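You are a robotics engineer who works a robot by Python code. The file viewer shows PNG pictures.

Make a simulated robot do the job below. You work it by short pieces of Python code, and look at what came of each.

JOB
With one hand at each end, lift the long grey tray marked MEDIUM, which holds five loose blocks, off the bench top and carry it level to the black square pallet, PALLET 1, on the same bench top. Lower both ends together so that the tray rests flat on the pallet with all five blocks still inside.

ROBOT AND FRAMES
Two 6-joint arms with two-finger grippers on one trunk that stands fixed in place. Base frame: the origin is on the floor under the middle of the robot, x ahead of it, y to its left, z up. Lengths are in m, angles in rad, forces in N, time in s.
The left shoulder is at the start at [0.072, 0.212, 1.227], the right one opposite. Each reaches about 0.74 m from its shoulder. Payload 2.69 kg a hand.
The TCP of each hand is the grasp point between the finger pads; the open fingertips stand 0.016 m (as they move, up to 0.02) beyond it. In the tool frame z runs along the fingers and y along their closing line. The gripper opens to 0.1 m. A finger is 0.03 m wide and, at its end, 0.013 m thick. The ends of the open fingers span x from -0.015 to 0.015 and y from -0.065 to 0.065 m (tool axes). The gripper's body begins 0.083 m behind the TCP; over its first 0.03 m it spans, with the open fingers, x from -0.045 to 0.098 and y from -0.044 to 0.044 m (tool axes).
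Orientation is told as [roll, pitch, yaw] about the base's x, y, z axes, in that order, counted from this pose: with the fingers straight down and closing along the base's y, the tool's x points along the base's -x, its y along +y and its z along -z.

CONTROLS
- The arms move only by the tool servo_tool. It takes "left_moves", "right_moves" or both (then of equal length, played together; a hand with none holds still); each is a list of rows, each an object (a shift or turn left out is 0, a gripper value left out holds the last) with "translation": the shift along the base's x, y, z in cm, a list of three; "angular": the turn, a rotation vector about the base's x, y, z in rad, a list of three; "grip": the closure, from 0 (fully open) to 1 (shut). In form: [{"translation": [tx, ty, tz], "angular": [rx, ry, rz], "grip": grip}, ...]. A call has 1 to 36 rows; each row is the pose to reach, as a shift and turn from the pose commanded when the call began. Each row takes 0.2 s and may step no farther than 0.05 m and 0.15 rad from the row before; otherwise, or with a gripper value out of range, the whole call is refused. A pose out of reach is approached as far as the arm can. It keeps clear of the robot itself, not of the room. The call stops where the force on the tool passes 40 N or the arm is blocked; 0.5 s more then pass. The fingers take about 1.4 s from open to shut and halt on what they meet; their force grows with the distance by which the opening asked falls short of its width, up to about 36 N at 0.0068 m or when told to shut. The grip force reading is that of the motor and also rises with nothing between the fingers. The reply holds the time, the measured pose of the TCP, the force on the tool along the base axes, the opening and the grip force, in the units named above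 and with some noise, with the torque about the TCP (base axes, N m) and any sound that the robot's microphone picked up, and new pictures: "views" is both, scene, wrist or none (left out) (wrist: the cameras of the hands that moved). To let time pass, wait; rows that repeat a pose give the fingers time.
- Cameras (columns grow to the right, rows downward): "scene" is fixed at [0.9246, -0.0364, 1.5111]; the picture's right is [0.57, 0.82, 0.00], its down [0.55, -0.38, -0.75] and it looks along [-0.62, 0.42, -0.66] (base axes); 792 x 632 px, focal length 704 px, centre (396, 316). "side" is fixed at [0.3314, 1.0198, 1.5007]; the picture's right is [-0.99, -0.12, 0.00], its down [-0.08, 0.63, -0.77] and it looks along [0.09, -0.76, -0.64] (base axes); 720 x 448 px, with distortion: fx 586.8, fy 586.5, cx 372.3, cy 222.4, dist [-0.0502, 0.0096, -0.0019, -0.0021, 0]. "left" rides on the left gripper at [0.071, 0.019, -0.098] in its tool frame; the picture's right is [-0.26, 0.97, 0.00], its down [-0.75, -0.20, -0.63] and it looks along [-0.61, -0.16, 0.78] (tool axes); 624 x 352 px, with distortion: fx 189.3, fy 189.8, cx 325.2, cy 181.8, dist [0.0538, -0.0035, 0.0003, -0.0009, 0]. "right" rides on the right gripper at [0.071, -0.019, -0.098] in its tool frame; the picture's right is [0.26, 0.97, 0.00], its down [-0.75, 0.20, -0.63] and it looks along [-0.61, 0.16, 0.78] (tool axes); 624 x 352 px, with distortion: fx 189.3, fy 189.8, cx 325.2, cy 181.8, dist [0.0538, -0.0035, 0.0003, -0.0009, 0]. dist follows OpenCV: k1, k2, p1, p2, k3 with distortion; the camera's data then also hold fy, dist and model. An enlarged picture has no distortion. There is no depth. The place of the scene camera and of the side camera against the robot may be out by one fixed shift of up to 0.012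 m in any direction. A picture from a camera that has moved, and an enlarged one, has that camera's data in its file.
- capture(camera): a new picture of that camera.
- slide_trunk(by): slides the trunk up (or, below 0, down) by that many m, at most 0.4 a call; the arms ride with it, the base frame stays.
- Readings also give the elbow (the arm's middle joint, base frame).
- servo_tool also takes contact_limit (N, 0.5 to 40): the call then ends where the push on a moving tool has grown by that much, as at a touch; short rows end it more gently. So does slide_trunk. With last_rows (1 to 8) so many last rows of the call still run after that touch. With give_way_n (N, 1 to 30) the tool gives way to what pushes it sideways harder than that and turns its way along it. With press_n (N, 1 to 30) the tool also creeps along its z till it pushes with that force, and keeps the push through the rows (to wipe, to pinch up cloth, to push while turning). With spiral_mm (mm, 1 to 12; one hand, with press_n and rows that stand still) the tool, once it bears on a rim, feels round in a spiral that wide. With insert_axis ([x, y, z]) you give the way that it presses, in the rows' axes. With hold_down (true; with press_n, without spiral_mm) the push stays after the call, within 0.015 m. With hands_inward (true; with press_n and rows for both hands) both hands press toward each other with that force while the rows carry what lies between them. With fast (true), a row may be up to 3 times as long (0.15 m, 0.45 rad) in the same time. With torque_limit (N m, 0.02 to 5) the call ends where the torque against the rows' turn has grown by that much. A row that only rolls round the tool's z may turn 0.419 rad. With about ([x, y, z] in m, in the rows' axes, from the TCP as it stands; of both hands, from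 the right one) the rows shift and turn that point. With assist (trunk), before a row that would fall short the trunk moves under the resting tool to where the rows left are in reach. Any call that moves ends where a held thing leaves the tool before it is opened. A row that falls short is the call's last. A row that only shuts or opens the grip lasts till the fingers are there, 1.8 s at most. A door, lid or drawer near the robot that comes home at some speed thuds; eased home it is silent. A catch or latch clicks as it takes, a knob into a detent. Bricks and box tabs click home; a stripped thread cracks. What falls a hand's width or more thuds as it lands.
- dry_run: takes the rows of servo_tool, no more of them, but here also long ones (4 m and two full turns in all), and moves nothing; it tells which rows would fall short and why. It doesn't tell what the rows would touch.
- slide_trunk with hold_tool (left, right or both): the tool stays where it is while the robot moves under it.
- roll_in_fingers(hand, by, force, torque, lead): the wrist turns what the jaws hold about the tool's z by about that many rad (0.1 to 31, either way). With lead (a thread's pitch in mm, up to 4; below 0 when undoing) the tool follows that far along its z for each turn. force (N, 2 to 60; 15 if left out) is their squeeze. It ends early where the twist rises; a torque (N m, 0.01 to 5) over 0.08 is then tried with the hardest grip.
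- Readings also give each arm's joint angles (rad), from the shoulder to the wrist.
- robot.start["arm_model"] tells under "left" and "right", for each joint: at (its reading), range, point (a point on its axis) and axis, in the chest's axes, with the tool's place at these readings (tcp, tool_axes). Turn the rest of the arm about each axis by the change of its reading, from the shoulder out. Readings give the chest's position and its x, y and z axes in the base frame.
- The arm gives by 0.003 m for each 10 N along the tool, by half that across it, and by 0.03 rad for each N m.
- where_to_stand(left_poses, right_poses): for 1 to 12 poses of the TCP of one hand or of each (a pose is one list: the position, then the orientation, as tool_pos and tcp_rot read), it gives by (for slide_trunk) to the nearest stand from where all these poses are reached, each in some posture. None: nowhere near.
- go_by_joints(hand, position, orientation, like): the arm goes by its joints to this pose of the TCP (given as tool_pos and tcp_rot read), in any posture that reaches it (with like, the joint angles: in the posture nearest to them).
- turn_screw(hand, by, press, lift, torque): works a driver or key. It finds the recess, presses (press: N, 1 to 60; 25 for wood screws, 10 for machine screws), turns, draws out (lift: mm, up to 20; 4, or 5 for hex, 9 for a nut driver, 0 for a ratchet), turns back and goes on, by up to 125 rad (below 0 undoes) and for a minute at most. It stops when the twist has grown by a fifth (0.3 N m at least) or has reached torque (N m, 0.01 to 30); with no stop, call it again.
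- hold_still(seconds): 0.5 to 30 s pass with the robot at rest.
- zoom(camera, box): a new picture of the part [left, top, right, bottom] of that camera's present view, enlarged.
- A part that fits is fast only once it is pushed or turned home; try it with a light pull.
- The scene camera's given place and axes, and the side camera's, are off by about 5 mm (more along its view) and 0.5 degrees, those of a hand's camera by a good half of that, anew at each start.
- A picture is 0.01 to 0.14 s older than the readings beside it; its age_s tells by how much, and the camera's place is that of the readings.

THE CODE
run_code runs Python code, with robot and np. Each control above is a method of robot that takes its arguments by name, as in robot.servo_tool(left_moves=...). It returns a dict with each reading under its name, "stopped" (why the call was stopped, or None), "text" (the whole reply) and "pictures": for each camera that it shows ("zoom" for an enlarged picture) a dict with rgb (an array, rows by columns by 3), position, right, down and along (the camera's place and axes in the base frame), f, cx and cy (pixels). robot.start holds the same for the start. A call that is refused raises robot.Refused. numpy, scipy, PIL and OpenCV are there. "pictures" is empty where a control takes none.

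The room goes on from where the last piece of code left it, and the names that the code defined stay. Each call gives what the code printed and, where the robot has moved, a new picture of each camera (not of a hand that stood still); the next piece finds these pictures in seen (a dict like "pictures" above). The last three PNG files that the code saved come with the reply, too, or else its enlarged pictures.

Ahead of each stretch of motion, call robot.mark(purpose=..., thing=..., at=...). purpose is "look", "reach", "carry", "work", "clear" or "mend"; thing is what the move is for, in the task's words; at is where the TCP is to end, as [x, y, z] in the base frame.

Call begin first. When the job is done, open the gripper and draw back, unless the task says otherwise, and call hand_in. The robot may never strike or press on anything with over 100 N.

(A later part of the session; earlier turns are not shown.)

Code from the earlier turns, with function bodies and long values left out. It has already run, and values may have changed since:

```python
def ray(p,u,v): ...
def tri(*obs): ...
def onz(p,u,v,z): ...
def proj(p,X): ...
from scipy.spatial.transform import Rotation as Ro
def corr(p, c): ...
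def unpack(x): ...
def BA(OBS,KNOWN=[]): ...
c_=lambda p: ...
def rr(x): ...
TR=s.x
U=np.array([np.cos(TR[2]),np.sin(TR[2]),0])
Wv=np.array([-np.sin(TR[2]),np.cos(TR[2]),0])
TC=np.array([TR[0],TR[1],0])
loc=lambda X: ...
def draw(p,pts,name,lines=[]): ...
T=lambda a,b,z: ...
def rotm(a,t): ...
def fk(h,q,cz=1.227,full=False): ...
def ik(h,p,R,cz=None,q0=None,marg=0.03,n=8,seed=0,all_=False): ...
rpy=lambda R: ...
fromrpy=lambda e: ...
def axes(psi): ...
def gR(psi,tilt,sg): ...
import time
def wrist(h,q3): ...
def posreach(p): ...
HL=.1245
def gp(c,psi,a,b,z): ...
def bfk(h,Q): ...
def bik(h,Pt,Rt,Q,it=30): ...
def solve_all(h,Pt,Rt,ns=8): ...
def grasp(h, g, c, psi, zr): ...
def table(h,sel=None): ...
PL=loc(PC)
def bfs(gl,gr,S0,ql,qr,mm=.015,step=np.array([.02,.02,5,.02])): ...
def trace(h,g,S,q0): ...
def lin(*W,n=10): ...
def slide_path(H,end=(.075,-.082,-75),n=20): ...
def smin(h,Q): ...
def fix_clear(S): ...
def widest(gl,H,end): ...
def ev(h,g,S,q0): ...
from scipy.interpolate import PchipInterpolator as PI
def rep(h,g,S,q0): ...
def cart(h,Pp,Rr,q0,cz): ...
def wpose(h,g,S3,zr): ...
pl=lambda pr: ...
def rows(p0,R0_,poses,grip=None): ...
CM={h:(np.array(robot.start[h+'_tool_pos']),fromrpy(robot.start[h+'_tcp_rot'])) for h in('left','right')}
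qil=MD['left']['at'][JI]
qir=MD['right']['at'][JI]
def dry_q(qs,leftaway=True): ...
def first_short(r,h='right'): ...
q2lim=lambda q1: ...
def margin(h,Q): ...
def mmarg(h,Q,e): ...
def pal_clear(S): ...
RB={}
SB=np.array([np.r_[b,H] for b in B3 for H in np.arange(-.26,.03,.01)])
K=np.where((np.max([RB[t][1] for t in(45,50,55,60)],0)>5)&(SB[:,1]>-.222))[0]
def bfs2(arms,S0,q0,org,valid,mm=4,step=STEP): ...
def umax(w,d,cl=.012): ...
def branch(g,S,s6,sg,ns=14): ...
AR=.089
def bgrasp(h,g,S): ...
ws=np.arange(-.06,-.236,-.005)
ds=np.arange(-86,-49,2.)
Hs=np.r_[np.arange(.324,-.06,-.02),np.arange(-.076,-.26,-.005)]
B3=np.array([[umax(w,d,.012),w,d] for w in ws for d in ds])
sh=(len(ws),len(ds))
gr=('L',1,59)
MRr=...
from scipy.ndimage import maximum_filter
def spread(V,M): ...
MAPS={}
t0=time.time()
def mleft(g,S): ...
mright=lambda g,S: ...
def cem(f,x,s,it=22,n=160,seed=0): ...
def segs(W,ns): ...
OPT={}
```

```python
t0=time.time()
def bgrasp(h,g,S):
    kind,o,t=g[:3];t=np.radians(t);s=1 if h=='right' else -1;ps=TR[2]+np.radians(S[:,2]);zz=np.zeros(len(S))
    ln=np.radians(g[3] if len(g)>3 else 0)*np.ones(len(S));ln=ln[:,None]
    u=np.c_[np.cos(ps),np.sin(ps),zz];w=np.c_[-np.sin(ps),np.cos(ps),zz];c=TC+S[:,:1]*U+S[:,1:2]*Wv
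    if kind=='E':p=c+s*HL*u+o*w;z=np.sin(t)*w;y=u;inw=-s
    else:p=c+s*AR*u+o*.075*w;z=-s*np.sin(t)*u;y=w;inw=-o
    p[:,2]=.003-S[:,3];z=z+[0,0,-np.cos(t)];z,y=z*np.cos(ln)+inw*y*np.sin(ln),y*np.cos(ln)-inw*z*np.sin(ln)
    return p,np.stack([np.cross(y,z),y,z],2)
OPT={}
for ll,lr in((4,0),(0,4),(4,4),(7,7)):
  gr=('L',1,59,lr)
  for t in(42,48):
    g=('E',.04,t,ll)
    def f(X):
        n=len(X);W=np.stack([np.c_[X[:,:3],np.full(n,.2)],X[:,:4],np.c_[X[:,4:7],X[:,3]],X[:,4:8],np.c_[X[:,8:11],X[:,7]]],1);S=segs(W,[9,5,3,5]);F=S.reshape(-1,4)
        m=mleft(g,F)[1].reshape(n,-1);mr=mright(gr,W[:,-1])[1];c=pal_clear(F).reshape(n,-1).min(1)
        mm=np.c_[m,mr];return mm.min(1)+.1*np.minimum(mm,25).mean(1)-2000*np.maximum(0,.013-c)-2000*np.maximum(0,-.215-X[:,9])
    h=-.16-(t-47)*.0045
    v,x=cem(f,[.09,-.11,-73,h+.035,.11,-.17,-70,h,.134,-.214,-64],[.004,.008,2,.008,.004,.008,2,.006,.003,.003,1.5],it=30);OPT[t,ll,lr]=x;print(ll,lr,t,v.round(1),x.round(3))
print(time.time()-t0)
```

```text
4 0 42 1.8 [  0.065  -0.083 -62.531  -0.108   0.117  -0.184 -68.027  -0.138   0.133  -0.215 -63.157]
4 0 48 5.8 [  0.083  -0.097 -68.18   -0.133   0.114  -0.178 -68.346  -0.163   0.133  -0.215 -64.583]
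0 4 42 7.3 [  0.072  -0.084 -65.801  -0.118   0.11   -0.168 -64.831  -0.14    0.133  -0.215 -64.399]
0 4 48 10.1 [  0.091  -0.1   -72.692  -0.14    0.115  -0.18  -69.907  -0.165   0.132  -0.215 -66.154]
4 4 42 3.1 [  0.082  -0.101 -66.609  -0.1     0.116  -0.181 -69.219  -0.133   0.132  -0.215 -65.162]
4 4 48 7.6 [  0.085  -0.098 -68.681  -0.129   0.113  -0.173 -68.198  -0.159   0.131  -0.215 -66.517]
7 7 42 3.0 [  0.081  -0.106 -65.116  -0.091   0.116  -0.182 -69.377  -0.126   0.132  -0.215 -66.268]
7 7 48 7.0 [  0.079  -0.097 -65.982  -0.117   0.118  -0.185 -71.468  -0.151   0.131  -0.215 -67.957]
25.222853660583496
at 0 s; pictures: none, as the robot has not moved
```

```python
t0=time.time()
def mleftA(g,S,q0=None):
    if q0 is None:q0=np.where(S[:,:1]>.22,[-.6,2.5,1.2,.2,.9,-1.],[.4,2.3,1.1,-.8,1.7,-.4])
    Q,e=bik('left',*bgrasp('left',g,S),np.broadcast_to(q0,(len(S),6)),20);return Q,np.where((smin('left',Q)>0),mmarg('left',Q,e),-99)
SP=np.array([[PL[0]-.008,PL[1]-.003,d,H] for d in np.arange(-75,-50,1.5) for H in np.arange(-.08,.2,.02)])
B3=np.array([[umax(w,d,.013),w,d] for w in(-.2,-.21) for d in np.arange(-70,-44,2)]);SB2=np.array([np.r_[b,H] for b in B3 for H in np.arange(-.27,-.08,.01)])
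RR={(t,l):(mright(('L',1,t,l),SB2)[1],ev('right',('L',1,t,l),SP,[1.4,-.1,.8,-2.4,1.2,-.4])[1]) for t in(60,) for l in(0,)}
for b in(-.04,-.02,0,.04):
    for t in(35,45,55):
        o=[]
        for ll in(0,5,10):
            g=('E',b,t,ll);m1=np.minimum(mleftA(g,SB2)[1],RR[60,0][0]);m2=np.minimum(mleftA(g,SP)[1],RR[60,0][1]);i=m1.argmax();j=m2.argmax()
            o.append(f'l{ll} {SB2[i,1:].round(2)} {m1[i]:.0f} {SP[j,2:].round(2)} {m2[j]:.0f}')
        print(b,t,' | '.join(o))
print(time.time()-t0)
```

```text
-0.04 35 l0 [ -0.21 -56.    -0.2 ] 17 [-61.5    0.08] 5 | l5 [ -0.21 -56.    -0.2 ] 16 [-61.5    0.04] 2 | l10 [ -0.21 -58.    -0.2 ] 14 [-60.     0.08] 0
-0.04 45 l0 [ -0.21 -56.    -0.22] 14 [-66.     0.04] 17 | l5 [ -0.21 -56.    -0.22] 14 [-64.5    0.06] 14 | l10 [ -0.21 -56.    -0.22] 14 [-64.5    0.02] 9
-0.04 55 l0 [ -0.21 -60.    -0.24] 6 [-69.   0.] 24 | l5 [ -0.21 -58.    -0.24] 8 [-67.5    0.02] 21 | l10 [ -0.21 -62.    -0.23] 8 [-66.     0.04] 16
-0.02 35 l0 [ -0.21 -52.    -0.19] 19 [-60.     0.04] -10 | l5 [ -0.21 -52.    -0.19] 19 [-60.     0.04] -13 | l10 [ -0.21 -52.    -0.19] 19 [-61.5   -0.02] -8
-0.02 45 l0 [ -0.21 -56.    -0.21] 15 [-63.     0.04] 7 | l5 [ -0.21 -56.    -0.21] 15 [-61.5    0.06] 4 | l10 [ -0.21 -54.    -0.21] 16 [-61.5    0.02] 1
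-0.02 55 l0 [ -0.21 -58.    -0.24] 8 [-66.   0.] 14 | l5 [ -0.21 -62.    -0.23] 8 [-64.5    0.02] 11 | l10 [ -0.21 -60.    -0.23] 9 [-64.5   0. ] 8
0 35 l0 [ -0.21 -52.    -0.18] 20 [-66.    -0.02] -27 | l5 [ -0.21 -52.    -0.18] 20 [-61.5   -0.02] -26 | l10 [ -0.21 -52.    -0.18] 20 [-61.5    0.02] -12
0 45 l0 [ -0.21 -56.    -0.2 ] 17 [-72.    -0.04] -0 | l5 [ -0.21 -54.    -0.2 ] 17 [-60.     0.02] -8 | l10 [ -0.21 -54.    -0.2 ] 17 [-60.     0.02] -13
0 55 l0 [ -0.21 -58.    -0.23] 11 [-63.   0.] 5 | l5 [ -0.21 -56.    -0.23] 11 [-63.    -0.02] 2 | l10 [ -0.21 -56.    -0.23] 11 [-61.5   0. ] 0
0.04 35 l0 [ -0.21 -50.    -0.17] 21 [-63.     0.04] -15 | l5 [ -0.21 -50.    -0.17] 21 [-63.     0.14] -68 | l10 [ -0.21 -50.    -0.17] 21 [-75.    -0.08] -99
0.04 45 l0 [ -0.21 -52.    -0.19] 19 [-75.    0.1] -1 | l5 [ -0.21 -52.    -0.19] 19 [-69.     0.08] -0 | l10 [ -0.21 -52.    -0.19] 19 [-64.5   0.1] -40
0.04 55 l0 [ -0.21 -56.    -0.22] 14 [-61.5   -0.02] -32 | l5 [ -0.21 -58.    -0.21] 15 [-72.     0.02] -16 | l10 [ -0.21 -56.    -0.21] 15 [-69.     0.08] -15
1.9795944690704346
at 0 s; pictures: none, as the robot has not moved
```

```python
t0=time.time()
def valid_slide(S):return (S[:,1]>-.225)&(S[:,1]<.03)&(S[:,0]>-.15)&(pal_clear(S)>.008)&(fix_clear(S)>.004)&(S[:,2]<15)&(S[:,2]>-100)&(S[:,3]<.47)
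OKS={}
for g in(('E',-.04,45),('E',-.04,35),('E',.04,45),('E',.04,20),('E',0,0)):
  S0=np.array([[.12,-.2,-55,-.22+(45-g[2])*.0035]]);Q,m_=mleftA(g,S0)
  for mm in(4,10):
    ok=bfs2([('left',g)],S0,[Q],np.zeros(4),valid_slide,mm);OKS[g,mm]=ok
    if not ok:print(g,'none');continue
    I=np.array(list(ok));dd=np.linalg.norm(I[:,:3]*[1,1,.6],axis=1);J=I[dd==dd.min()]
    print(g,mm,m_.round(),len(ok),dd.min().round(1),J.min(0),J.max(0),ok[tuple(J[0])][0][0].round(2),'Hmax',I[:,3].max())
print(time.time()-t0)
```

```text
('E', -0.04, 45) 4 [12.] 1933 0.0 [  0   0   0 -13] [  0   0   0 -11] [ 0.8   2.22  0.85 -1.69  1.8  -0.02] Hmax 12
('E', -0.04, 45) 10 [12.] 1108 0.0 [  0   0   0 -12] [  0   0   0 -11] [ 0.55  2.33  0.68 -1.46  1.72 -0.09] Hmax 9
('E', -0.04, 35) none
('E', -0.04, 35) none
('E', 0.04, 45) 4 [40.] 24934 0.0 [  0   0   0 -10] [ 0  0  0 23] [ 0.06  2.27  0.39 -1.1   1.48 -0.24] Hmax 23
('E', 0.04, 45) 10 [40.] 3546 0.0 [ 0  0  0 -9] [ 0  0  0 -9] [ 0.35  2.18  0.6  -1.4   1.49 -0.13] Hmax 12
('E', 0.04, 20) 4 [44.] 7041 0.0 [ 0  0  0 -2] [ 0  0  0 11] [-0.18  2.09  0.51 -1.07  1.59 -0.19] Hmax 15
('E', 0.04, 20) 10 [44.] 5341 0.0 [ 0  0  0 -2] [ 0  0  0 -2] [-0.18  2.09  0.51 -1.07  1.59 -0.19] Hmax 14
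('E', 0, 0) 4 [47.] 7155 0.0 [0 0 0 1] [0 0 0 9] [-0.73  2.14  0.41 -0.66  1.75 -0.3 ] Hmax 16
('E', 0, 0) 10 [47.] 5602 0.0 [0 0 0 2] [0 0 0 8] [-0.62  2.09  0.52 -0.77  1.69 -0.23] Hmax 15
10.828568696975708
at 0 s; pictures: none, as the robot has not moved
```

```python
t0=time.time()
B3=np.array([[umax(w,d,.013),w,d] for w in(-.2,-.205,-.21,-.215) for d in np.arange(-68,-44,2)]);SP=np.array([[PL[0]-.004,PL[1]-.002,d,H] for d in np.arange(-75,-50,1.) for H in np.arange(-.06,.1,.02)])
gr=('L',1,60,0);mrp=ev('right',gr,SP,[1.4,-.1,.8,-2.4,1.2,-.4])[1]
for t in(39,42,45,48):
    g=('E',-.04,t);m2=np.minimum(mleftA(g,SP)[1],mrp);print(t,'pallet',[(round(H,2),round(m2[abs(SP[:,3]-H)<1e-4].max()),SP[abs(SP[:,3]-H)<1e-4][m2[abs(SP[:,3]-H)<1e-4].argmax(),2].item()) for H in np.arange(-.06,.1,.02).tolist()])
    for H in(-.19,-.205,-.22,-.235,-.25):
        S=np.c_[B3,np.full(len(B3),H)];m1=np.minimum(mleftA(g,S)[1],mright(gr,S)[1]).reshape(4,-1);i=m1[2].argmax();e=S.reshape(4,-1,4)[2,i]
        path=lin([0,0,0,H],[.02,-.06,-18,H],[.05,-.13,-40,H],e,n=4);Q,m_=mleftA(g,path,[.5,2.3,.9,-1.2,1.7,-.2])
        print('  ',H,m1.max(1).round(),e[:3].round(3),m_.round(),Q[0].round(2))
```

```text
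39 pallet [(-0.06, -11, -65.0), (-0.04, -1, -63.0), (-0.02, 1, -64.0), (0.0, 4, -64.0), (0.02, 6, -64.0), (0.04, 7, -63.0), (0.06, 7, -63.0), (0.08, 6, -63.0)]
   -0.19 [ 3.  6.  9. 10.] [  0.131  -0.21  -62.   ] [ 5.  2. -1. -2. -1. -1. -2. -3. -4. -3. -3. -1.  9.] [ 0.91  2.13  0.89 -1.83  1.93 -0.02]
   -0.205 [ 5. 11. 15. 19.] [  0.132  -0.21  -56.   ] [24. 22. 17. 14. 11.  9.  7.  5.  3.  1.  2.  6. 15.] [ 0.66  2.24  0.76 -1.59  1.82 -0.05]
   -0.22 [ 3.  8. 14. 20.] [  0.132  -0.21  -56.   ] [16. 16. 16. 15. 15. 14. 14. 14. 14. 14. 16. 22. 33.] [ 0.47  2.32  0.62 -1.43  1.77 -0.12]
   -0.235 [-1.  4. 10. 16.] [  0.132  -0.21  -58.   ] [ 7.  7.  7.  6.  6.  5.  5.  5.  5. 12. 19. 27. 35.] [ 0.29  2.38  0.45 -1.27  1.76 -0.21]
   -0.25 [-6. -1.  4.  9.] [  0.132  -0.21  -58.   ] [ -1.  -1.  -1.  -0. -99. -99. -99. -99. -99.  -0.   8.  17.  24.] [ 0.    2.44  0.14 -1.06  1.81 -0.37]
42 pallet [(-0.06, -1, -65.0), (-0.04, 3, -65.0), (-0.02, 6, -65.0), (0.0, 9, -65.0), (0.02, 11, -65.0), (0.04, 11, -65.0), (0.06, 11, -64.0), (0.08, 9, -64.0)]
   -0.19 [1. 3. 2. 4.] [  0.129  -0.21  -66.   ] [-99. -99. -99. -99. -99. -99. -99. -99. -99. -99. -99. -99.   7.] [ 1.18  2.02  1.   -2.06  2.03 -0.01]
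   -0.205 [ 5. 10. 13. 14.] [  0.131  -0.21  -60.   ] [14. 10.  6.  4.  2.  1.  0. -1. -1. -2. -1.  4. 14.] [ 0.85  2.18  0.87 -1.75  1.86 -0.01]
   -0.22 [ 3.  8. 14. 20.] [  0.132  -0.21  -56.   ] [23. 23. 23. 22. 21. 20. 18. 16. 14. 10. 11. 16. 26.] [ 0.63  2.27  0.74 -1.55  1.78 -0.06]
   -0.235 [-1.  4. 10. 16.] [  0.132  -0.21  -58.   ] [15. 15. 14. 13. 13. 12. 11. 10. 10. 17. 25. 33. 37.] [ 0.46  2.34  0.6  -1.39  1.74 -0.13]
   -0.25 [-6. -1.  4.  9.] [  0.132  -0.21  -58.   ] [ 6.  6.  5.  4.  4.  3.  2.  1.  1.  8. 15. 22. 30.] [ 0.27  2.4   0.42 -1.24  1.73 -0.23]
45 pallet [(-0.06, 3, -66.0), (-0.04, 6, -66.0), (-0.02, 10, -66.0), (0.0, 12, -66.0), (0.02, 14, -66.0), (0.04, 13, -66.0), (0.06, 14, -65.0), (0.08, 11, -64.0)]
   -0.19 [-10. -99. -99. -99.] [  0.128  -0.21  -68.   ] [-99. -99. -99. -99. -99. -99. -99. -99. -99. -99. -99. -99. -99.] [ 1.43  1.9   1.1  -2.3   2.15 -0.03]
   -0.205 [3. 6. 7. 8.] [  0.13  -0.21 -64.  ] [  0. -99. -99. -99. -99. -99. -99. -99. -99. -99. -99.   0.  10.] [ 1.19  2.04  1.   -2.06  2.   -0.02]
   -0.22 [ 3.  8. 14. 18.] [  0.132  -0.21  -56.   ] [23. 20. 16. 13. 11. 10.  9.  8.  7.  4.  4.  8. 16.] [ 0.8   2.22  0.85 -1.69  1.8  -0.02]
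   -0.235 [-1.  4. 10. 16.] [  0.132  -0.21  -58.   ] [22. 22. 21. 20. 19. 18. 17. 16. 16. 23. 26. 31. 34.] [ 0.61  2.3   0.72 -1.51  1.73 -0.07]
   -0.25 [-6. -1.  4.  9.] [  0.132  -0.21  -58.   ] [13. 13. 12. 11. 10.  9.  8.  7.  6. 13. 21. 28. 36.] [ 0.44  2.37  0.57 -1.36  1.7  -0.15]
48 pallet [(-0.06, 7, -68.0), (-0.04, 10, -68.0), (-0.02, 13, -68.0), (0.0, 16, -67.0), (0.02, 17, -67.0), (0.04, 16, -66.0), (0.06, 15, -66.0), (0.08, 12, -65.0)]
   -0.19 [-99. -99. -99. -99.] [  0.128  -0.21  -68.   ] [-99. -99. -99. -99. -99. -99. -99. -99. -99. -99. -99. -99. -99.] [ 1.02  2.14  1.04 -1.83  1.89  0.12]
   -0.205 [-5. -1. -2.  2.] [  0.128  -0.21  -68.   ] [-99. -99. -99. -99. -99. -99. -99. -99. -99. -99. -99. -99.   6.] [ 1.29  2.01  1.07 -2.12  2.03  0.01]
   -0.22 [ 3.  8. 10. 13.] [  0.131  -0.21  -60.   ] [ 9.  5.  3.  1.  1.  0.  0.  0. -0. -1. -0.  2. 10.] [ 1.02  2.13  0.96 -1.88  1.86  0.01]
   -0.235 [-1.  4. 10. 16.] [  0.132  -0.21  -58.   ] [26. 25. 24. 23. 22. 22. 21. 20. 20. 17. 18. 23. 29.] [ 0.76  2.25  0.83 -1.64  1.74 -0.02]
   -0.25 [-6. -1.  4.  9.] [  0.132  -0.21  -58.   ] [21. 21. 20. 18. 17. 15. 14. 13. 12. 19. 27. 32. 35.] [ 0.59  2.33  0.7  -1.48  1.69 -0.08]
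at 0 s; pictures: none, as the robot has not moved
```

```python
t0=time.time()
gl=('E',-.04,46);gr=('L',1,60,0);HLIFT=-.228
Sl=np.array([.134,-.213,-57.5,HLIFT]);Sp=np.array([PL[0]-.003,PL[1]-.001,-66,.02])
Hst=np.linspace(HLIFT-.05,HLIFT-.05+.4,11)
for h,gs,B3,q0 in(('left',[('E',-.04,t) for t in(35,46,55,65)],np.array([[u,w,d] for u in np.arange(.12,.33,.02) for w in np.arange(-.28,-.04,.02) for d in range(-70,1,10)]),[.4,2.3,1.1,-.8,1.7,-.4]),
                  ('right',[('L',1,t,0) for t in(45,60)],np.array([[u,w,d] for u in np.arange(.18,.4,.02) for w in np.arange(-.28,-.12,.02) for d in(-65,-57.5,-45,-30)]),[1.9,0,1.1,-2,1.7,0])):
    for g in gs:
        Q=np.tile(q0,(len(B3),1));M=[];QQ=[]
        for H in Hst:
            Q,e=bik(h,*bgrasp(h,g,np.c_[B3,np.full(len(B3),H)]),Q,20);QQ.append(Q);M.append(np.where(smin(h,Q)>0,mmarg(h,Q,e),-99))
        M=np.array(M);mn=M.min(0);i=mn.argmax();print(h,g,B3[i].round(2),M[:,i].round(),QQ[0][i].round(2),QQ[-1][i].round(2))
        if h=='right':
            k=np.where(mn>25)[0]
            if len(k):i=k[(B3[k,0]-mn[k]*1e-4).argmin()];print('   ',B3[i].round(2),M[:,i].round(),QQ[0][i].round(2),QQ[-1][i].round(2))
print(time.time()-t0)
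```

```text
left ('E', -0.04, 35) [  0.3   -0.26 -70.  ] [-79. -48. -18.   6.  25.  37.  42.  34.  24.  19.  16.] [-0.25  2.8   0.57  0.04  1.83 -0.65] [-0.28  2.17  2.08 -1.09  0.44 -0.09]
left ('E', -0.04, 46) [  0.32  -0.12 -50.  ] [-45. -26.   1.  22.  38.  40.  33.  27.  19.  14.   6.] [-0.44  2.73  0.37  0.02  1.59 -0.51] [-0.5   2.26  1.85 -1.1   0.11  0.13]
left ('E', -0.04, 55) [  0.32  -0.08 -30.  ] [-48. -20.   3.  19.  28.  29.  24.  17.  10. -11. -38.] [-0.01  2.71  0.99 -0.5   1.13 -0.01] [-0.61  2.92  2.29 -3.06  0.7   2.95]
left ('E', -0.04, 65) [  0.3   -0.12 -70.  ] [ 0. 26. 40. 30. 22. 15.  9.  7.  7.  4. 19.] [-0.44  2.57  0.65  0.41  1.3  -0.98] [-0.79  2.37  2.    1.76  0.62 -2.97]
right ('L', 1, 45, 0) [  0.34  -0.26 -65.  ] [ 2. 11.  8.  8.  9. 11. 12. 14. 18. 24. 34.] [ 2.24  0.41  0.3  -2.06  1.92 -0.54] [ 0.83  0.06  1.78 -2.3   1.91 -0.44]
right ('L', 1, 60, 0) [  0.32  -0.28 -65.  ] [51. 62. 69. 75. 79. 83. 85. 87. 88. 74. 54.] [ 1.93  0.45  0.99 -1.8   1.82 -0.13] [ 0.62  0.07  1.97 -2.17  1.7  -0.47]
    [  0.28  -0.28 -57.5 ] [43. 59. 67. 72. 77. 81. 83. 85. 68. 49. 30.] [ 1.96  0.37  0.91 -1.76  1.79 -0.21] [ 0.64 -0.06  1.91 -2.2   1.76 -0.58]
3.2859010696411133
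at 0 s; pictures: none, as the robot has not moved
```

```python
t0=time.time()
Cn=np.array([[u,w,d,t] for u in np.arange(-.05,.26,.025) for w in np.arange(-.25,.11,.025) for d in range(-100,31,10) for t in(30,40,50,60,70,80)])
Pp=TC+Cn[:,:1]*U+Cn[:,1:2]*Wv;Rr=np.array([gR(TR[2]+np.radians(d),np.radians(t),1) for d,t in Cn[:,2:]])
Hst=np.arange(-.275,.13,.04);Q=np.tile([.2,2.3,.9,-.6,1.6,-.4],(len(Cn),1));M=np.full((len(Hst),len(Cn)),-99.);QQ=np.zeros((len(Hst),len(Cn),6));k=np.arange(len(Cn))
for i,H in enumerate(Hst):
    q,e=bik('left',Pp[k]+[0,0,-H],Rr[k],Q[k],20);Q[k]=q;QQ[i,k]=q;M[i,k]=np.where(smin('left',q)>0,mmarg('left',q,e),-99);k=k[M[i,k]>0]
for n in(8,9,10,11):
    mn=M[:n].min(0)
    for i in np.argsort(-mn)[:4]:print(Hst[n-1].round(3),Cn[i].round(3),M[:,i].round(),QQ[0,i].round(2),QQ[n-1,i].round(2))
print(time.time()-t0)
```

```text
0.005 [   0.25   -0.1  -100.     80.  ] [20. 36. 41. 31. 24. 20. 21. 27. 32. 20. -4.] [-0.29  2.48  1.13  0.74  1.33 -1.44] [-0.56  2.14  1.88  0.82  0.89 -2.34]
0.005 [   0.225   -0.075 -100.      80.   ] [ 18.  37.  42.  34.  27.  24.  25.  32.  36.  14. -17.] [-0.45  2.48  0.9   0.82  1.5  -1.43] [-0.65  2.14  1.73  0.78  1.04 -2.29]
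0.005 [  0.225  -0.    -80.     80.   ] [ 16.  34.  37.  28.  22.  19.  21.  31.  27.  12. -19.] [-0.52  2.49  0.82  0.79  1.22 -1.34] [-0.65  2.21  1.75  1.18  0.79 -2.46]
0.005 [  0.25   -0.025 -80.     80.   ] [ 18.  34.  33.  24.  18.  14.  16.  26.  22.   7. -16.] [-0.33  2.48  1.07  0.7   1.03 -1.35] [-0.56  2.21  1.91  1.32  0.67 -2.6 ]
0.045 [   0.25   -0.1  -100.     80.  ] [20. 36. 41. 31. 24. 20. 21. 27. 32. 20. -4.] [-0.29  2.48  1.13  0.74  1.33 -1.44] [-0.77  2.27  1.9   1.03  1.02 -2.59]
0.045 [   0.225   -0.075 -100.      80.   ] [ 18.  37.  42.  34.  27.  24.  25.  32.  36.  14. -17.] [-0.45  2.48  0.9   0.82  1.5  -1.43] [-0.85  2.26  1.74  0.97  1.14 -2.51]
0.045 [  0.225  -0.    -80.     80.   ] [ 16.  34.  37.  28.  22.  19.  21.  31.  27.  12. -19.] [-0.52  2.49  0.82  0.79  1.22 -1.34] [-0.86  2.34  1.75  1.39  0.97 -2.64]
0.045 [  0.25   -0.025 -80.     80.   ] [ 18.  34.  33.  24.  18.  14.  16.  26.  22.   7. -16.] [-0.33  2.48  1.07  0.7   1.03 -1.35] [-0.77  2.37  1.91  1.51  0.89 -2.77]
0.085 [   0.25   -0.1  -100.     80.  ] [20. 36. 41. 31. 24. 20. 21. 27. 32. 20. -4.] [-0.29  2.48  1.13  0.74  1.33 -1.44] [-0.98  2.42  1.88  1.21  1.18 -2.78]
0.085 [   0.225   -0.075 -100.      80.   ] [ 18.  37.  42.  34.  27.  24.  25.  32.  36.  14. -17.] [-0.45  2.48  0.9   0.82  1.5  -1.43] [-1.06  2.4   1.73  1.14  1.28 -2.69]
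0.085 [  0.225  -0.05  -90.     80.   ] [ 26.  43.  33.  24.  17.  13.  13.  19.  34.  20. -10.] [-0.35  2.44  0.98  0.7   1.28 -1.38] [-1.    2.37  1.81  1.3   1.14 -2.75]
0.085 [  0.225  -0.    -80.     80.   ] [ 16.  34.  37.  28.  22.  19.  21.  31.  27.  12. -19.] [-0.52  2.49  0.82  0.79  1.22 -1.34] [-1.07  2.48  1.72  1.55  1.16 -2.75]
0.125 [   0.225   -0.1   -100.      70.   ] [11. 34. 45. 35. 25. 16. 12. 14. 19. 29. 24.] [-0.39  2.52  0.83  0.63  1.57 -1.3 ] [-0.98  2.34  1.87  1.05  1.01 -2.73]
0.125 [   0.25    -0.125 -100.      70.   ] [10. 31. 45. 34. 24. 17. 14. 14. 17. 26. 20.] [-0.24  2.53  1.06  0.57  1.41 -1.29] [-0.93  2.39  2.02  1.18  0.93 -2.84]
0.125 [  0.225  -0.025 -80.     70.   ] [ 7. 31. 39. 30. 22. 16. 13. 12. 15. 28. 16.] [-0.49  2.53  0.7   0.59  1.35 -1.17] [-1.    2.44  1.86  1.52  0.93 -2.83]
0.125 [  0.225  -0.    -70.     70.   ] [ 8. 31. 36. 26. 19. 14. 10.  7.  9. 22.  7.] [-0.43  2.53  0.77  0.48  1.16 -1.07] [-0.99  2.52  1.89  1.81  0.9  -2.92]
1.822878122329712
at 0 s; pictures: none, as the robot has not moved
```

```python
t0=time.time()
Cn=np.array([[u,w,d,t] for u in np.arange(.05,.24,.02) for w in np.arange(-.26,-.01,.02) for d in range(-80,1,10) for t in(15,25,35,45,55)])
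Pp=TC+Cn[:,:1]*U+Cn[:,1:2]*Wv;Rr=np.array([gR(TR[2]+np.radians(d),np.radians(t),1) for d,t in Cn[:,2:]])
Hst=np.arange(-.26,.25,.02);i0=10;M=np.full((len(Hst),len(Cn)),-99.);QQ=np.zeros((len(Hst),len(Cn),6))
for order in(range(i0,len(Hst)),range(i0,-1,-1)):
    Q=np.tile([-.1,2.3,1.3,-.5,1.3,-.6],(len(Cn),1));k=np.arange(len(Cn))
    for i in order:
        if not len(k):break
        q,e=bik('left',Pp[k]+[0,0,-Hst[i]],Rr[k],Q[k],20);Q[k]=q;QQ[i,k]=q;M[i,k]=np.where(smin('left',q)>0,mmarg('left',q,e),-99);k=k[M[i,k]>15]
out=[];Rend=gR(TR[2],np.radians(46),1)
for j in np.where(M[i0]>15)[0]:
    h=Hst[M[:,j]>15];hi=min(h.max(),h.min()+.4);A=Pp[j]+[0,0,1.227-hi];ride=.552-(hi-h.min());B=T(-HL,-.04,.95+ride)
    L=np.linalg.norm(A-CM['left'][0])+np.linalg.norm(B-A)+ride;rot=np.linalg.norm(Ro.from_matrix(Rr[j]@CM['left'][1].T).as_rotvec())+np.linalg.norm(Ro.from_matrix(Rr[j]@Rend.T).as_rotvec())
    out.append((L+.05*rot,L,rot,j,hi,h.min()))
for o in sorted(out)[:8]:print(np.round(o,2),Cn[o[3]].round(2),M[:,o[3]].round())
# left pre-grasp choices at the low trunk
for t,b,dz in((46,-.04,.04),(52,-.05,.04),(55,-.06,.04),(58,-.06,.045),(60,-.07,.05),(55,-.08,.04),(62,-.05,.05)):
    for du in(0,.03):print(t,b,dz,du,cart('left',[T(-HL+du,b,.906+dz)],[gR(TR[2],np.radians(t),1)],[.6,2.3,.7,-1.5,1.7,-.1],.675).round(2))
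```

```text
[  0.88   0.73   2.9  580.     0.24  -0.12] [ 0.05 -0.02  0.   15.  ] [-99. -99. -99. -99. -99. -99.   7.  19.  29.  38.  44.  46.  44.  40.  36.  32.  29.  27.  27.  28.  30.  32.  33.  34.  33.  24.]
[   0.88    0.75    2.74 1166.      0.24   -0.12] [ 0.07 -0.02  0.   25.  ] [-99. -99. -99. -99. -99. -99.  12.  23.  31.  38.  43.  45.  41.  36.  30.  24.  20.  18.  20.  24.  30.  35.  35.  33.  27.  19.]
[   0.88    0.73    3.1  1115.      0.24   -0.12] [  0.07  -0.04 -10.    15.  ] [-99. -99. -99. -99. -99. -99.   9.  20.  30.  38.  44.  48.  44.  39.  34.  28.  24.  21.  20.  23.  27.  30.  33.  34.  33.  31.]
[   0.89    0.74    2.9  1615.      0.24   -0.1 ] [ 0.09 -0.08  0.   15.  ] [-99. -99. -99. -99. -99. -99. -99.  10.  20.  28.  35.  39.  42.  42.  40.  35.  30.  27.  26.  28.  32.  35.  34.  31.  26.  19.]
[   0.89    0.73    3.34 1650.      0.24   -0.12] [  0.09  -0.06 -20.    15.  ] [-99. -99. -99. -99. -99. -99.   8.  19.  29.  37.  43.  46.  45.  39.  34.  28.  23.  19.  18.  21.  27.  31.  33.  34.  33.  30.]
[   0.9     0.74    3.1  2105.      0.22   -0.1 ] [  0.11  -0.12 -10.    15.  ] [-99. -99. -99. -99. -99. -99. -99.   9.  19.  27.  33.  37.  39.  39.  34.  26.  21.  17.  16.  19.  23.  29.  27.  23.  16.   7.]
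[   0.9     0.76    2.9  1660.      0.24   -0.1 ] [ 0.09 -0.06  0.   15.  ] [-99. -99. -99. -99. -99. -99. -99.   5.  16.  24.  31.  37.  41.  43.  44.  43.  41.  40.  40.  40.  40.  38.  36.  32.  26.  19.]
[   0.91    0.76    2.95 1746.      0.24   -0.12] [  0.09  -0.02 -10.    25.  ] [-99. -99. -99. -99. -99. -99.  10.  21.  30.  37.  42.  45.  45.  40.  36.  32.  29.  28.  29.  32.  34.  35.  34.  31.  26.  19.]
46 -0.04 0.04 0 [[ 0.27  2.42  0.4  -1.22  1.69 -0.24  4.9   0.02]]
46 -0.04 0.04 0.03 [[ 0.3   2.44  0.55 -1.22  1.67 -0.11 11.76  0.03]]
52 -0.05 0.04 0 [[ 0.65  2.35  0.75 -1.5   1.67 -0.06 24.41  0.03]]
52 -0.05 0.04 0.03 [[ 0.61  2.37  0.84 -1.45  1.65  0.05 32.24  0.04]]
55 -0.06 0.04 0 [[ 0.84  2.3   0.9  -1.64  1.71  0.01 31.55  0.03]]
55 -0.06 0.04 0.03 [[ 0.78  2.33  0.98 -1.58  1.68  0.12 36.04  0.04]]
58 -0.06 0.045 0 [[ 0.92  2.28  0.95 -1.7   1.71  0.03 30.06  0.03]]
58 -0.06 0.045 0.03 [[ 0.85  2.3   1.03 -1.63  1.67  0.14 34.6   0.04]]
60 -0.07 0.05 0 [[ 1.    2.27  1.02 -1.75  1.73  0.05 29.89  0.03]]
60 -0.07 0.05 0.03 [[ 0.92  2.3   1.09 -1.67  1.69  0.16 34.55  0.04]]
55 -0.08 0.04 0 [[ 0.95  2.3   0.98 -1.69  1.79  0.04 32.32  0.04]]
55 -0.08 0.04 0.03 [[ 0.87  2.33  1.05 -1.62  1.75  0.15 37.16  0.04]]
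62 -0.05 0.05 0 [[ 1.    2.23  1.   -1.79  1.67  0.04 25.54  0.03]]
62 -0.05 0.05 0.03 [[ 0.91  2.26  1.07 -1.71  1.63  0.15 30.35  0.03]]
at 0 s; pictures: none, as the robot has not moved
```

```python
from scipy.spatial.transform import Slerp
def ip(A,B,s):return A[0]+(B[0]-A[0])*s,Ro.from_rotvec(Ro.from_matrix(B[1]@A[1].T).as_rotvec()*s).as_matrix()@A[1]
up=lambda A,dz:(A[0]+[0,0,dz],A[1])
LA=(T(.09,-.035,1.037),gR(TR[2]+np.radians(-5),np.radians(22),1));D1=.30;D2=.552-D1
LPRE=(T(-HL,-.06,.948),gR(TR[2],np.radians(54),1));LG=wpose('left',gl,np.zeros(3),.903)
RA=wpose('right',gr,np.array([.31,-.25,-57.5]),1.06);RBp=wpose('right',gr,np.array([.215,-.275,-57.5]),.96)
def chk(h,seq,q0):
    o=cart(h,[p-[0,0,cz] for (p,R),cz in seq],[R for (p,R),cz in seq],q0,0);return o
def seg(A,B,cz0,cz1,n):return[(ip(A,B,s),cz0+(cz1-cz0)*s) for s in np.linspace(0,1,n+1)[1:]]
c0,c1,c2=1.227,1.227-D1,.675
SLK=np.array([[0,0,0],[.014,-.05,-12],[.035,-.105,-30],[.065,-.155,-47],[.1,-.187,-54.5],Sl[:3]]);SLP=PI(np.linspace(0,1,6),SLK)
S=SLP(np.linspace(0,1,16));print('clear',pal_clear(S).round(3),fix_clear(S).round(3))
def seqs(n):
    L=seg(CM['left'],LA,c0,c0,n[0])+seg(LA,LA,c0,c1,n[1])+seg(LA,up(LPRE,D2),c1,c1,n[2])+seg(LPRE,LG,c2,c2,n[3])+[(wpose('left',gl,s,.903),c2) for s in SLP(np.linspace(0,1,n[4]+1)[1:])]
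    R=seg(CM['right'],RA,c0,c0,n[0])+seg(RA,RA,c0,c1,n[1])+seg(RA,RBp,c1,c1,n[2])+seg(RBp,RBp,c1,c2,n[3])+seg(RBp,wpose('right',gr,Sl,.903),c2,c2,n[4])
    SC=lin(Sl,[.2,-.15,-60,-.2],[.2,-.15,-60,-.02],Sp,n=n[5])[1:]
    L+=[(wpose('left',gl,s,.903),.903+s[3]) for s in SC];R+=[(wpose('right',gr,s,.903),.903+s[3]) for s in SC];return L,R
L,R=seqs([8,8,8,4,10,4]);a=chk('left',L,qil);b=chk('right',R,qir);print(np.c_[a[:,:7],b[:,:7]].round(2))
L,R=seqs([6,5,6,3,7,3]);rel=lambda X:[up(A,1.227-cz) for A,cz in X]
print(robot.dry_run(left_moves=rows(*CM['left'],rel(L)),right_moves=rows(*CM['right'],rel(R)))['text'])
```

```text
clear [0.081 0.08  0.069 0.058 0.046 0.034 0.022 0.012 0.013 0.025 0.029 0.029 0.026 0.023 0.018 0.013] [0.008 0.017 0.025 0.033 0.046 0.064 0.086 0.111 0.138 0.142 0.142 0.144 0.149 0.156 0.165 0.173]
[[  0.     2.3    2.19  -0.98   1.21  -2.94  25.55   1.46  -0.06   0.66  -2.71   2.01  -2.4   -0.36]
 [ -0.12   2.36   2.12  -1.03   1.14  -3.3   22.9    1.36  -0.03   0.76  -2.57   2.02  -2.16  -1.36]
 [ -0.22   2.39   2.06  -1.09   1.06  -3.63  20.66   1.25  -0.     0.89  -2.44   2.    -1.92   1.62]
 [ -0.32   2.41   2.    -1.15   0.98  -3.94  19.72   1.13   0.01   1.04  -2.32   1.96  -1.67  13.43]
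 [ -0.4    2.41   1.94  -1.22   0.89  -4.26  20.5    1.01   0.02   1.19  -2.23   1.89  -1.43  38.03]
 [ -0.49   2.39   1.87  -1.26   0.79  -4.59  22.93   0.88   0.02   1.36  -2.18   1.8   -1.2   66.29]
 [ -0.58   2.37   1.79  -1.26   0.67  -4.96  26.92   0.74  -0.     1.52  -2.17   1.71  -0.99  69.09]
 [ -0.7    2.35   1.68  -1.17   0.53  -5.41  33.01   0.61  -0.04   1.67  -2.2    1.61  -0.79  41.32]
 [ -0.5    2.26   1.68  -1.22   0.74  -5.43  37.89   0.7   -0.     1.7   -2.17   1.65  -0.67  56.55]
 [ -0.31   2.2    1.66  -1.26   0.94  -5.46  36.16   0.81   0.03   1.71  -2.12   1.68  -0.56  72.81]
 [ -0.17   2.17   1.62  -1.25   1.09  -5.5   33.73   0.92   0.07   1.7   -2.07   1.7   -0.46  79.47]
 [ -0.09   2.2    1.56  -1.19   1.2   -5.56  37.38   1.04   0.12   1.66  -2.02   1.71  -0.38  78.78]
 [ -0.05   2.26   1.48  -1.11   1.27  -5.63  44.22   1.15   0.16   1.61  -1.97   1.72  -0.31  77.33]
 [ -0.05   2.33   1.38  -1.01   1.33  -5.72  41.91   1.27   0.2    1.54  -1.92   1.72  -0.26  75.09]
 [ -0.07   2.41   1.25  -0.91   1.4   -5.82  33.47   1.38   0.24   1.46  -1.88   1.73  -0.24  71.97]
 [ -0.12   2.49   1.1   -0.81   1.48  -5.92  18.77   1.5    0.27   1.35  -1.85   1.73  -0.23  67.87]
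 [  0.03   2.43   1.11  -0.95   1.53  -5.9   31.61   1.46   0.24   1.43  -1.87   1.74  -0.19  71.03]
 [  0.19   2.38   1.12  -1.09   1.59  -5.91  40.29   1.42   0.21   1.51  -1.9    1.75  -0.15  73.88]
 [  0.34   2.34   1.11  -1.22   1.65  -5.93  44.16   1.39   0.17   1.58  -1.93   1.76  -0.11  76.46]
 [  0.48   2.3    1.09  -1.34   1.7   -5.98  39.39   1.35   0.13   1.65  -1.96   1.78  -0.08  78.78]
 [  0.6    2.29   1.05  -1.44   1.74  -6.04  35.88   1.31   0.09   1.71  -2.     1.81  -0.06  80.87]
 [  0.7    2.29   1.    -1.52   1.75  -6.12  33.88   1.27   0.04   1.78  -2.04   1.83  -0.05  81.53]
 [  0.75   2.3    0.94  -1.57   1.74  -6.2   33.16   1.23  -0.02   1.84  -2.09   1.86  -0.04  59.89]
 [  0.78   2.33   0.85  -1.59   1.7   -6.3   31.98   1.19  -0.08   1.89  -2.15   1.9   -0.04  39.73]
 [  0.78   2.31   0.84  -1.6    1.72  -6.3   31.     1.42   0.04   1.74  -2.02   1.85   0.07  79.62]
 [  0.77   2.29   0.84  -1.62   1.74  -6.3   29.05   1.62   0.13   1.55  -1.92   1.8    0.1   75.46]
 [  0.76   2.27   0.83  -1.63   1.75  -6.31  27.12   1.82   0.21   1.3   -1.85   1.77   0.05  65.99]
 [  0.75   2.25   0.82  -1.63   1.76  -6.31  25.23   2.03   0.27   0.98  -1.81   1.76  -0.06  49.82]
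 [  0.86   2.22   0.85  -1.66   1.83  -6.38  21.75   2.02   0.24   1.    -1.83   1.75  -0.05  51.58]
 [  0.94   2.2    0.85  -1.65   1.88  -6.46  14.59   2.02   0.22   1.01  -1.86   1.73  -0.04  53.05]
 [  0.96   2.19   0.81  -1.57   1.91  -6.58  11.65   2.01   0.19   1.02  -1.88   1.72  -0.03  53.49]
 [  0.92   2.19   0.76  -1.45   1.93  -6.7   11.11   2.     0.16   1.03  -1.9    1.71  -0.02  53.82]
 [  0.85   2.19   0.72  -1.29   1.94  -6.8   11.67   2.     0.13   1.04  -1.92   1.7   -0.01  54.03]
 [  0.8    2.18   0.74  -1.17   1.94  -6.84  12.36   1.99   0.11   1.05  -1.95   1.69  -0.01  47.44]
 [  0.8    2.17   0.81  -1.1    1.93  -6.81  13.95   1.99   0.08   1.05  -1.97   1.68  -0.    39.69]
 [  0.8    2.16   0.89  -1.05   1.91  -6.76  17.3    1.98   0.05   1.05  -1.99   1.66  -0.    31.64]
 [  0.81   2.16   0.97  -1.01   1.88  -6.7   21.57   1.98   0.02   1.05  -2.02   1.65   0.    23.33]
 [  0.81   2.16   1.06  -0.97   1.84  -6.64  27.65   1.98  -0.     1.05  -2.04   1.64   0.    14.79]
 [  0.7    2.17   1.06  -0.91   1.75  -6.67  30.3    1.95   0.     1.01  -2.05   1.61  -0.06  21.59]
 [  0.57   2.18   1.06  -0.83   1.66  -6.71  32.6    1.93   0.01   0.95  -2.06   1.59  -0.12  27.3 ]
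 [  0.43   2.22   1.05  -0.73   1.56  -6.77  35.74   1.92   0.01   0.89  -2.07   1.55  -0.18  31.64]
 [  0.27   2.26   1.03  -0.62   1.47  -6.83  39.09   1.91   0.02   0.81  -2.07   1.52  -0.25  31.67]
 [  0.71   1.93   1.22  -1.1    1.6   -6.6    6.68   1.75  -0.04   1.03  -2.15   1.55  -0.21  48.52]
 [  0.28   2.16   1.33  -0.79   1.24  -6.65 -99.     1.59  -0.1    1.19  -2.23   1.58  -0.21  45.74]
 [  0.11   2.21   1.44  -0.75   1.06  -6.64 -99.     1.44  -0.17   1.32  -2.32   1.6   -0.24  33.41]
 [  0.33   1.99   1.62  -1.05   1.22  -6.4  -99.     1.28  -0.24   1.41  -2.41   1.61  -0.32  10.72]
 [  0.18   1.81   1.49  -1.13   1.02  -6.62 -99.     1.3   -0.19   1.27  -2.38   1.51  -0.39  30.47]
 [  0.3    1.72   1.4   -1.15   1.14  -6.7   16.99   1.33  -0.15   1.1   -2.34   1.4   -0.48  51.85]
 [  0.67   1.4    1.23  -1.53   1.41  -6.71  56.43   1.39  -0.11   0.88  -2.29   1.28  -0.58  35.65]
 [  0.86   1.23   1.04  -1.72   1.49  -6.83  56.42   1.48  -0.08   0.59  -2.2    1.14  -0.74  13.67]]
left hand would fall short: row 1, 2, 3, 4, 5, 6, 7, 8, 9, 10, 11, 12, 13, 14, 15, 16, 17, 18, 19, 20, 21, 22, 23, 24, 25, 26, 27, 31, 32, 33, 34, 35 (row 1: joint 6 at its end (1 is at the shoulder); short by 0.005 m and 0.052 rad; another posture of the arm reaches the last pose; with assist the robot looks for a place from which the rows are in reach)
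at 0 s; pictures: scene, side
```

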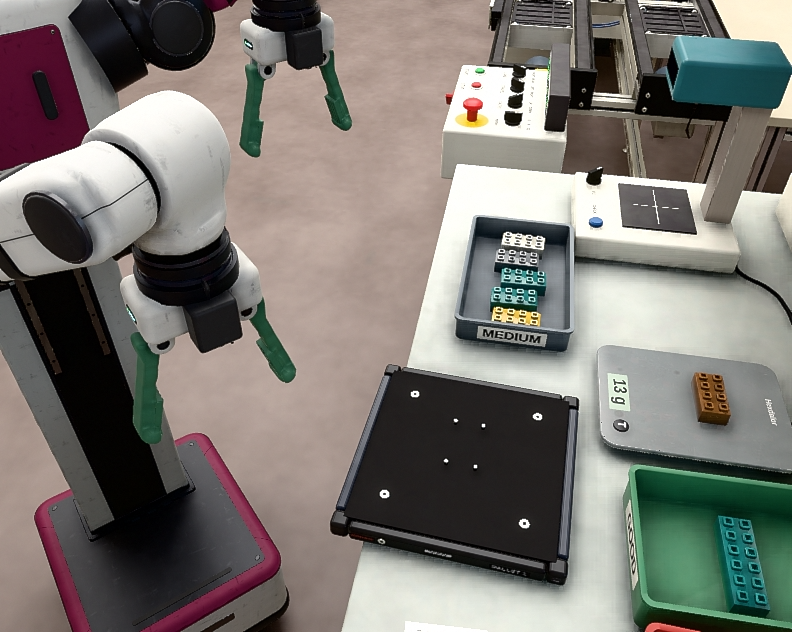

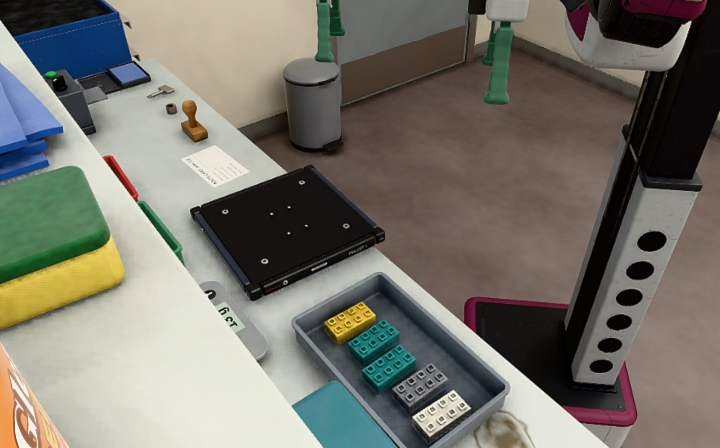

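```python
t0=time.time()
def mleftA(g,S,q0=None):
    if q0 is None:q0=np.where(S[:,:1]>.2,[-.5,2.45,1.1,.1,1.1,-.9],[.4,2.3,1.0,-.9,1.7,-.4])
    Q,e=bik('left',*bgrasp('left',g,S),np.broadcast_to(q0,(len(S),6)),20);return Q,np.where((smin('left',Q)>0),mmarg('left',Q,e),-99)
def f(X):
    n=len(X);W=np.stack([np.tile(Sl,(n,1)),np.c_[X[:,:3],np.full(n,HLIFT)],X[:,:4],np.c_[np.tile(Sp[:2],(n,1)),X[:,4],X[:,3]+.02],np.c_[np.tile(Sp[:2],(n,1)),X[:,4],X[:,3]+.05]],1);F=segs(W,[4,9,5,2]).reshape(-1,4)
    mm=np.c_[mleftA(gl,F)[1].reshape(n,-1),mright(gr,F)[1].reshape(n,-1)];return -(np.exp(-np.maximum(mm,-20)/6)).sum(1)
v,x=cem(f,[.245,-.13,-64,-.01,-66],[.01,.015,2,.01,.7],it=25);print(v,x.round(3));XC=x
S=lin(Sl,np.r_[x[:3],HLIFT],x[:4],np.r_[Sp[:2],x[4],x[3]+.02],np.r_[Sp[:2],x[4],x[3]+.05],n=5);a=mleftA(gl,S);b=mright(gr,S);print(np.c_[S,a[0],a[1],b[0],b[1]].round(2))
# slide shape
def slp(k):return PI(np.linspace(0,1,5),np.vstack([[0,0,0],np.reshape(k,(3,3)),Sl[:3]]))
def f(X):
    n=len(X);F=np.vstack([slp(k)(np.linspace(0,1,17)[1:-1]) for k in X]);F=np.c_[F,np.full(len(F),HLIFT)]
    m=mleftA(gl,F)[1].reshape(n,-1);c=np.minimum(pal_clear(F),fix_clear(F)+.006).reshape(n,-1)*1000
    K_=np.concatenate([np.zeros((n,1,3)),X.reshape(n,3,3),np.tile(Sl[:3],(n,1,1))],1)*[1,1,.003]
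    return -(np.exp(-np.maximum(m,-20)/6)).sum(1)-np.exp(-c/6).sum(1)-60*(np.diff(K_,2,axis=1)**2).sum((1,2))
v,x=cem(f,np.array([[.02,-.06,-15],[.04,-.125,-35],[.085,-.18,-50]]).ravel(),[.006,.01,3]*3,it=25);SLK=x;SLP=slp(x);print(v,x.round(3))
F=np.c_[SLP(np.linspace(0,1,17)),np.full(17,HLIFT)];print(np.c_[F,mleftA(gl,F)[1],pal_clear(F),fix_clear(F)].round(3));print(time.time()-t0)
```

```text
-2.0918440605475426 [  0.253  -0.169 -74.947  -0.052 -66.793]
[[  0.13  -0.21 -57.5   -0.23   0.81   2.16   1.06  -0.97   1.84  -0.36  27.64   1.98  -0.     1.05  -2.04   1.64   0.    14.79]
 [  0.16  -0.2  -60.99  -0.23   0.58   2.22   1.03  -0.78   1.71  -0.46  35.67   1.96   0.03   1.07  -2.07   1.66   0.02  28.92]
 [  0.18  -0.2  -64.48  -0.23   0.35   2.29   0.99  -0.58   1.61  -0.58  40.9    1.94   0.06   1.09  -2.1    1.67   0.04  41.98]
 [  0.21  -0.19 -67.97  -0.23   0.13   2.37   0.93  -0.37   1.54  -0.71  41.27   1.93   0.08   1.1   -2.13   1.69   0.05  53.7 ]
 [  0.23  -0.18 -71.46  -0.23  -0.08   2.45   0.84  -0.15   1.53  -0.83  29.07   1.92   0.11   1.1   -2.17   1.7    0.06  55.28]
 [  0.25  -0.17 -74.95  -0.23  -0.32   2.54   0.7    0.07   1.57  -0.94   7.32   1.91   0.13   1.1   -2.2    1.7    0.07  55.09]
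 [  0.25  -0.17 -74.95  -0.19  -0.16   2.44   0.97  -0.09   1.38  -0.91  30.24   1.79   0.09   1.26  -2.24   1.74   0.11  61.89]
 [  0.25  -0.17 -74.95  -0.16  -0.06   2.34   1.15  -0.23   1.26  -0.86  47.05   1.67   0.04   1.4   -2.3    1.76   0.12  67.18]
 [  0.25  -0.17 -74.95  -0.12   0.02   2.23   1.29  -0.38   1.17  -0.8   39.44   1.56  -0.02   1.52  -2.36   1.79   0.1   68.89]
 [  0.25  -0.17 -74.95  -0.09   0.09   2.11   1.39  -0.55   1.12  -0.72  29.22   1.43  -0.08   1.63  -2.43   1.81   0.06  55.02]
 [  0.25  -0.17 -74.95  -0.05   0.21   1.94   1.46  -0.78   1.12  -0.61  13.53   1.31  -0.15   1.72  -2.51   1.82  -0.    34.43]
 [  0.27  -0.14 -73.32  -0.05  -0.09   2.13   1.42  -0.44   0.95  -0.83  28.55   1.32  -0.12   1.55  -2.47   1.7   -0.1   47.9 ]
 [  0.28  -0.12 -71.68  -0.04  -0.29   2.25   1.37  -0.19   0.88  -0.99  34.64   1.35  -0.09   1.37  -2.43   1.58  -0.2   63.44]
 [  0.29  -0.09 -70.05  -0.04  -0.45   2.35   1.29   0.03   0.85  -1.12  39.93   1.41  -0.07   1.15  -2.37   1.45  -0.32  54.51]
 [  0.3   -0.07 -68.42  -0.04  -0.6    2.44   1.2    0.23   0.86  -1.22  27.35   1.49  -0.05   0.89  -2.29   1.32  -0.46  36.2 ]
 [  0.32  -0.04 -66.79  -0.03  -0.76   2.53   1.07   0.4    0.9   -1.27   9.07   1.63  -0.04   0.5   -2.16   1.16  -0.69   9.04]
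 [  0.32  -0.04 -66.79  -0.03  -0.76   2.53   1.1    0.41   0.88  -1.29   9.93   1.61  -0.05   0.52  -2.17   1.16  -0.69  10.05]
 [  0.32  -0.04 -66.79  -0.02  -0.76   2.52   1.12   0.42   0.86  -1.31  10.67   1.59  -0.05   0.54  -2.18   1.16  -0.68  11.02]
 [  0.32  -0.04 -66.79  -0.01  -0.77   2.52   1.14   0.43   0.84  -1.32  11.3    1.57  -0.06   0.56  -2.19   1.16  -0.68  11.94]
 [  0.32  -0.04 -66.79  -0.01  -0.77   2.52   1.16   0.44   0.82  -1.34  11.81   1.55  -0.06   0.57  -2.19   1.16  -0.69  12.82]
 [  0.32  -0.04 -66.79  -0.    -0.78   2.51   1.18   0.45   0.8   -1.36  12.21   1.53  -0.07   0.59  -2.2    1.16  -0.69  13.65]]
-0.9300553732996351 [  0.018  -0.065 -20.19    0.038  -0.125 -39.333   0.083  -0.17  -53.78 ]
[[  0.      0.      0.     -0.228  25.231   0.081   0.008]
 [  0.004  -0.017  -5.146  -0.228  23.657   0.077   0.014]
 [  0.008  -0.033 -10.227  -0.228  22.548   0.066   0.02 ]
 [  0.013  -0.049 -15.242  -0.228  21.801   0.056   0.028]
 [  0.018  -0.065 -20.19   -0.228  21.21    0.046   0.041]
 [  0.022  -0.081 -25.173  -0.228  20.106   0.038   0.057]
 [  0.027  -0.097 -30.16   -0.228  18.319   0.031   0.074]
 [  0.032  -0.112 -34.948  -0.228  16.993   0.025   0.093]
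 [  0.038  -0.125 -39.333  -0.228  16.543   0.018   0.112]
 [  0.047  -0.138 -43.629  -0.228  16.796   0.019   0.132]
 [  0.058  -0.149 -47.876  -0.228  17.902   0.027   0.14 ]
 [  0.07   -0.159 -51.463  -0.228  20.686   0.031   0.136]
 [  0.083  -0.17  -53.78   -0.228  22.285   0.03    0.138]
 [  0.095  -0.181 -55.193  -0.228  21.639   0.028   0.144]
 [  0.107  -0.192 -56.38   -0.228  22.464   0.024   0.152]
 [  0.121  -0.202 -57.196  -0.228  24.494   0.019   0.162]
 [  0.134  -0.213 -57.5    -0.228  27.636   0.013   0.173]]
6.358843088150024
at 0 s; pictures: none, as the robot has not moved
```

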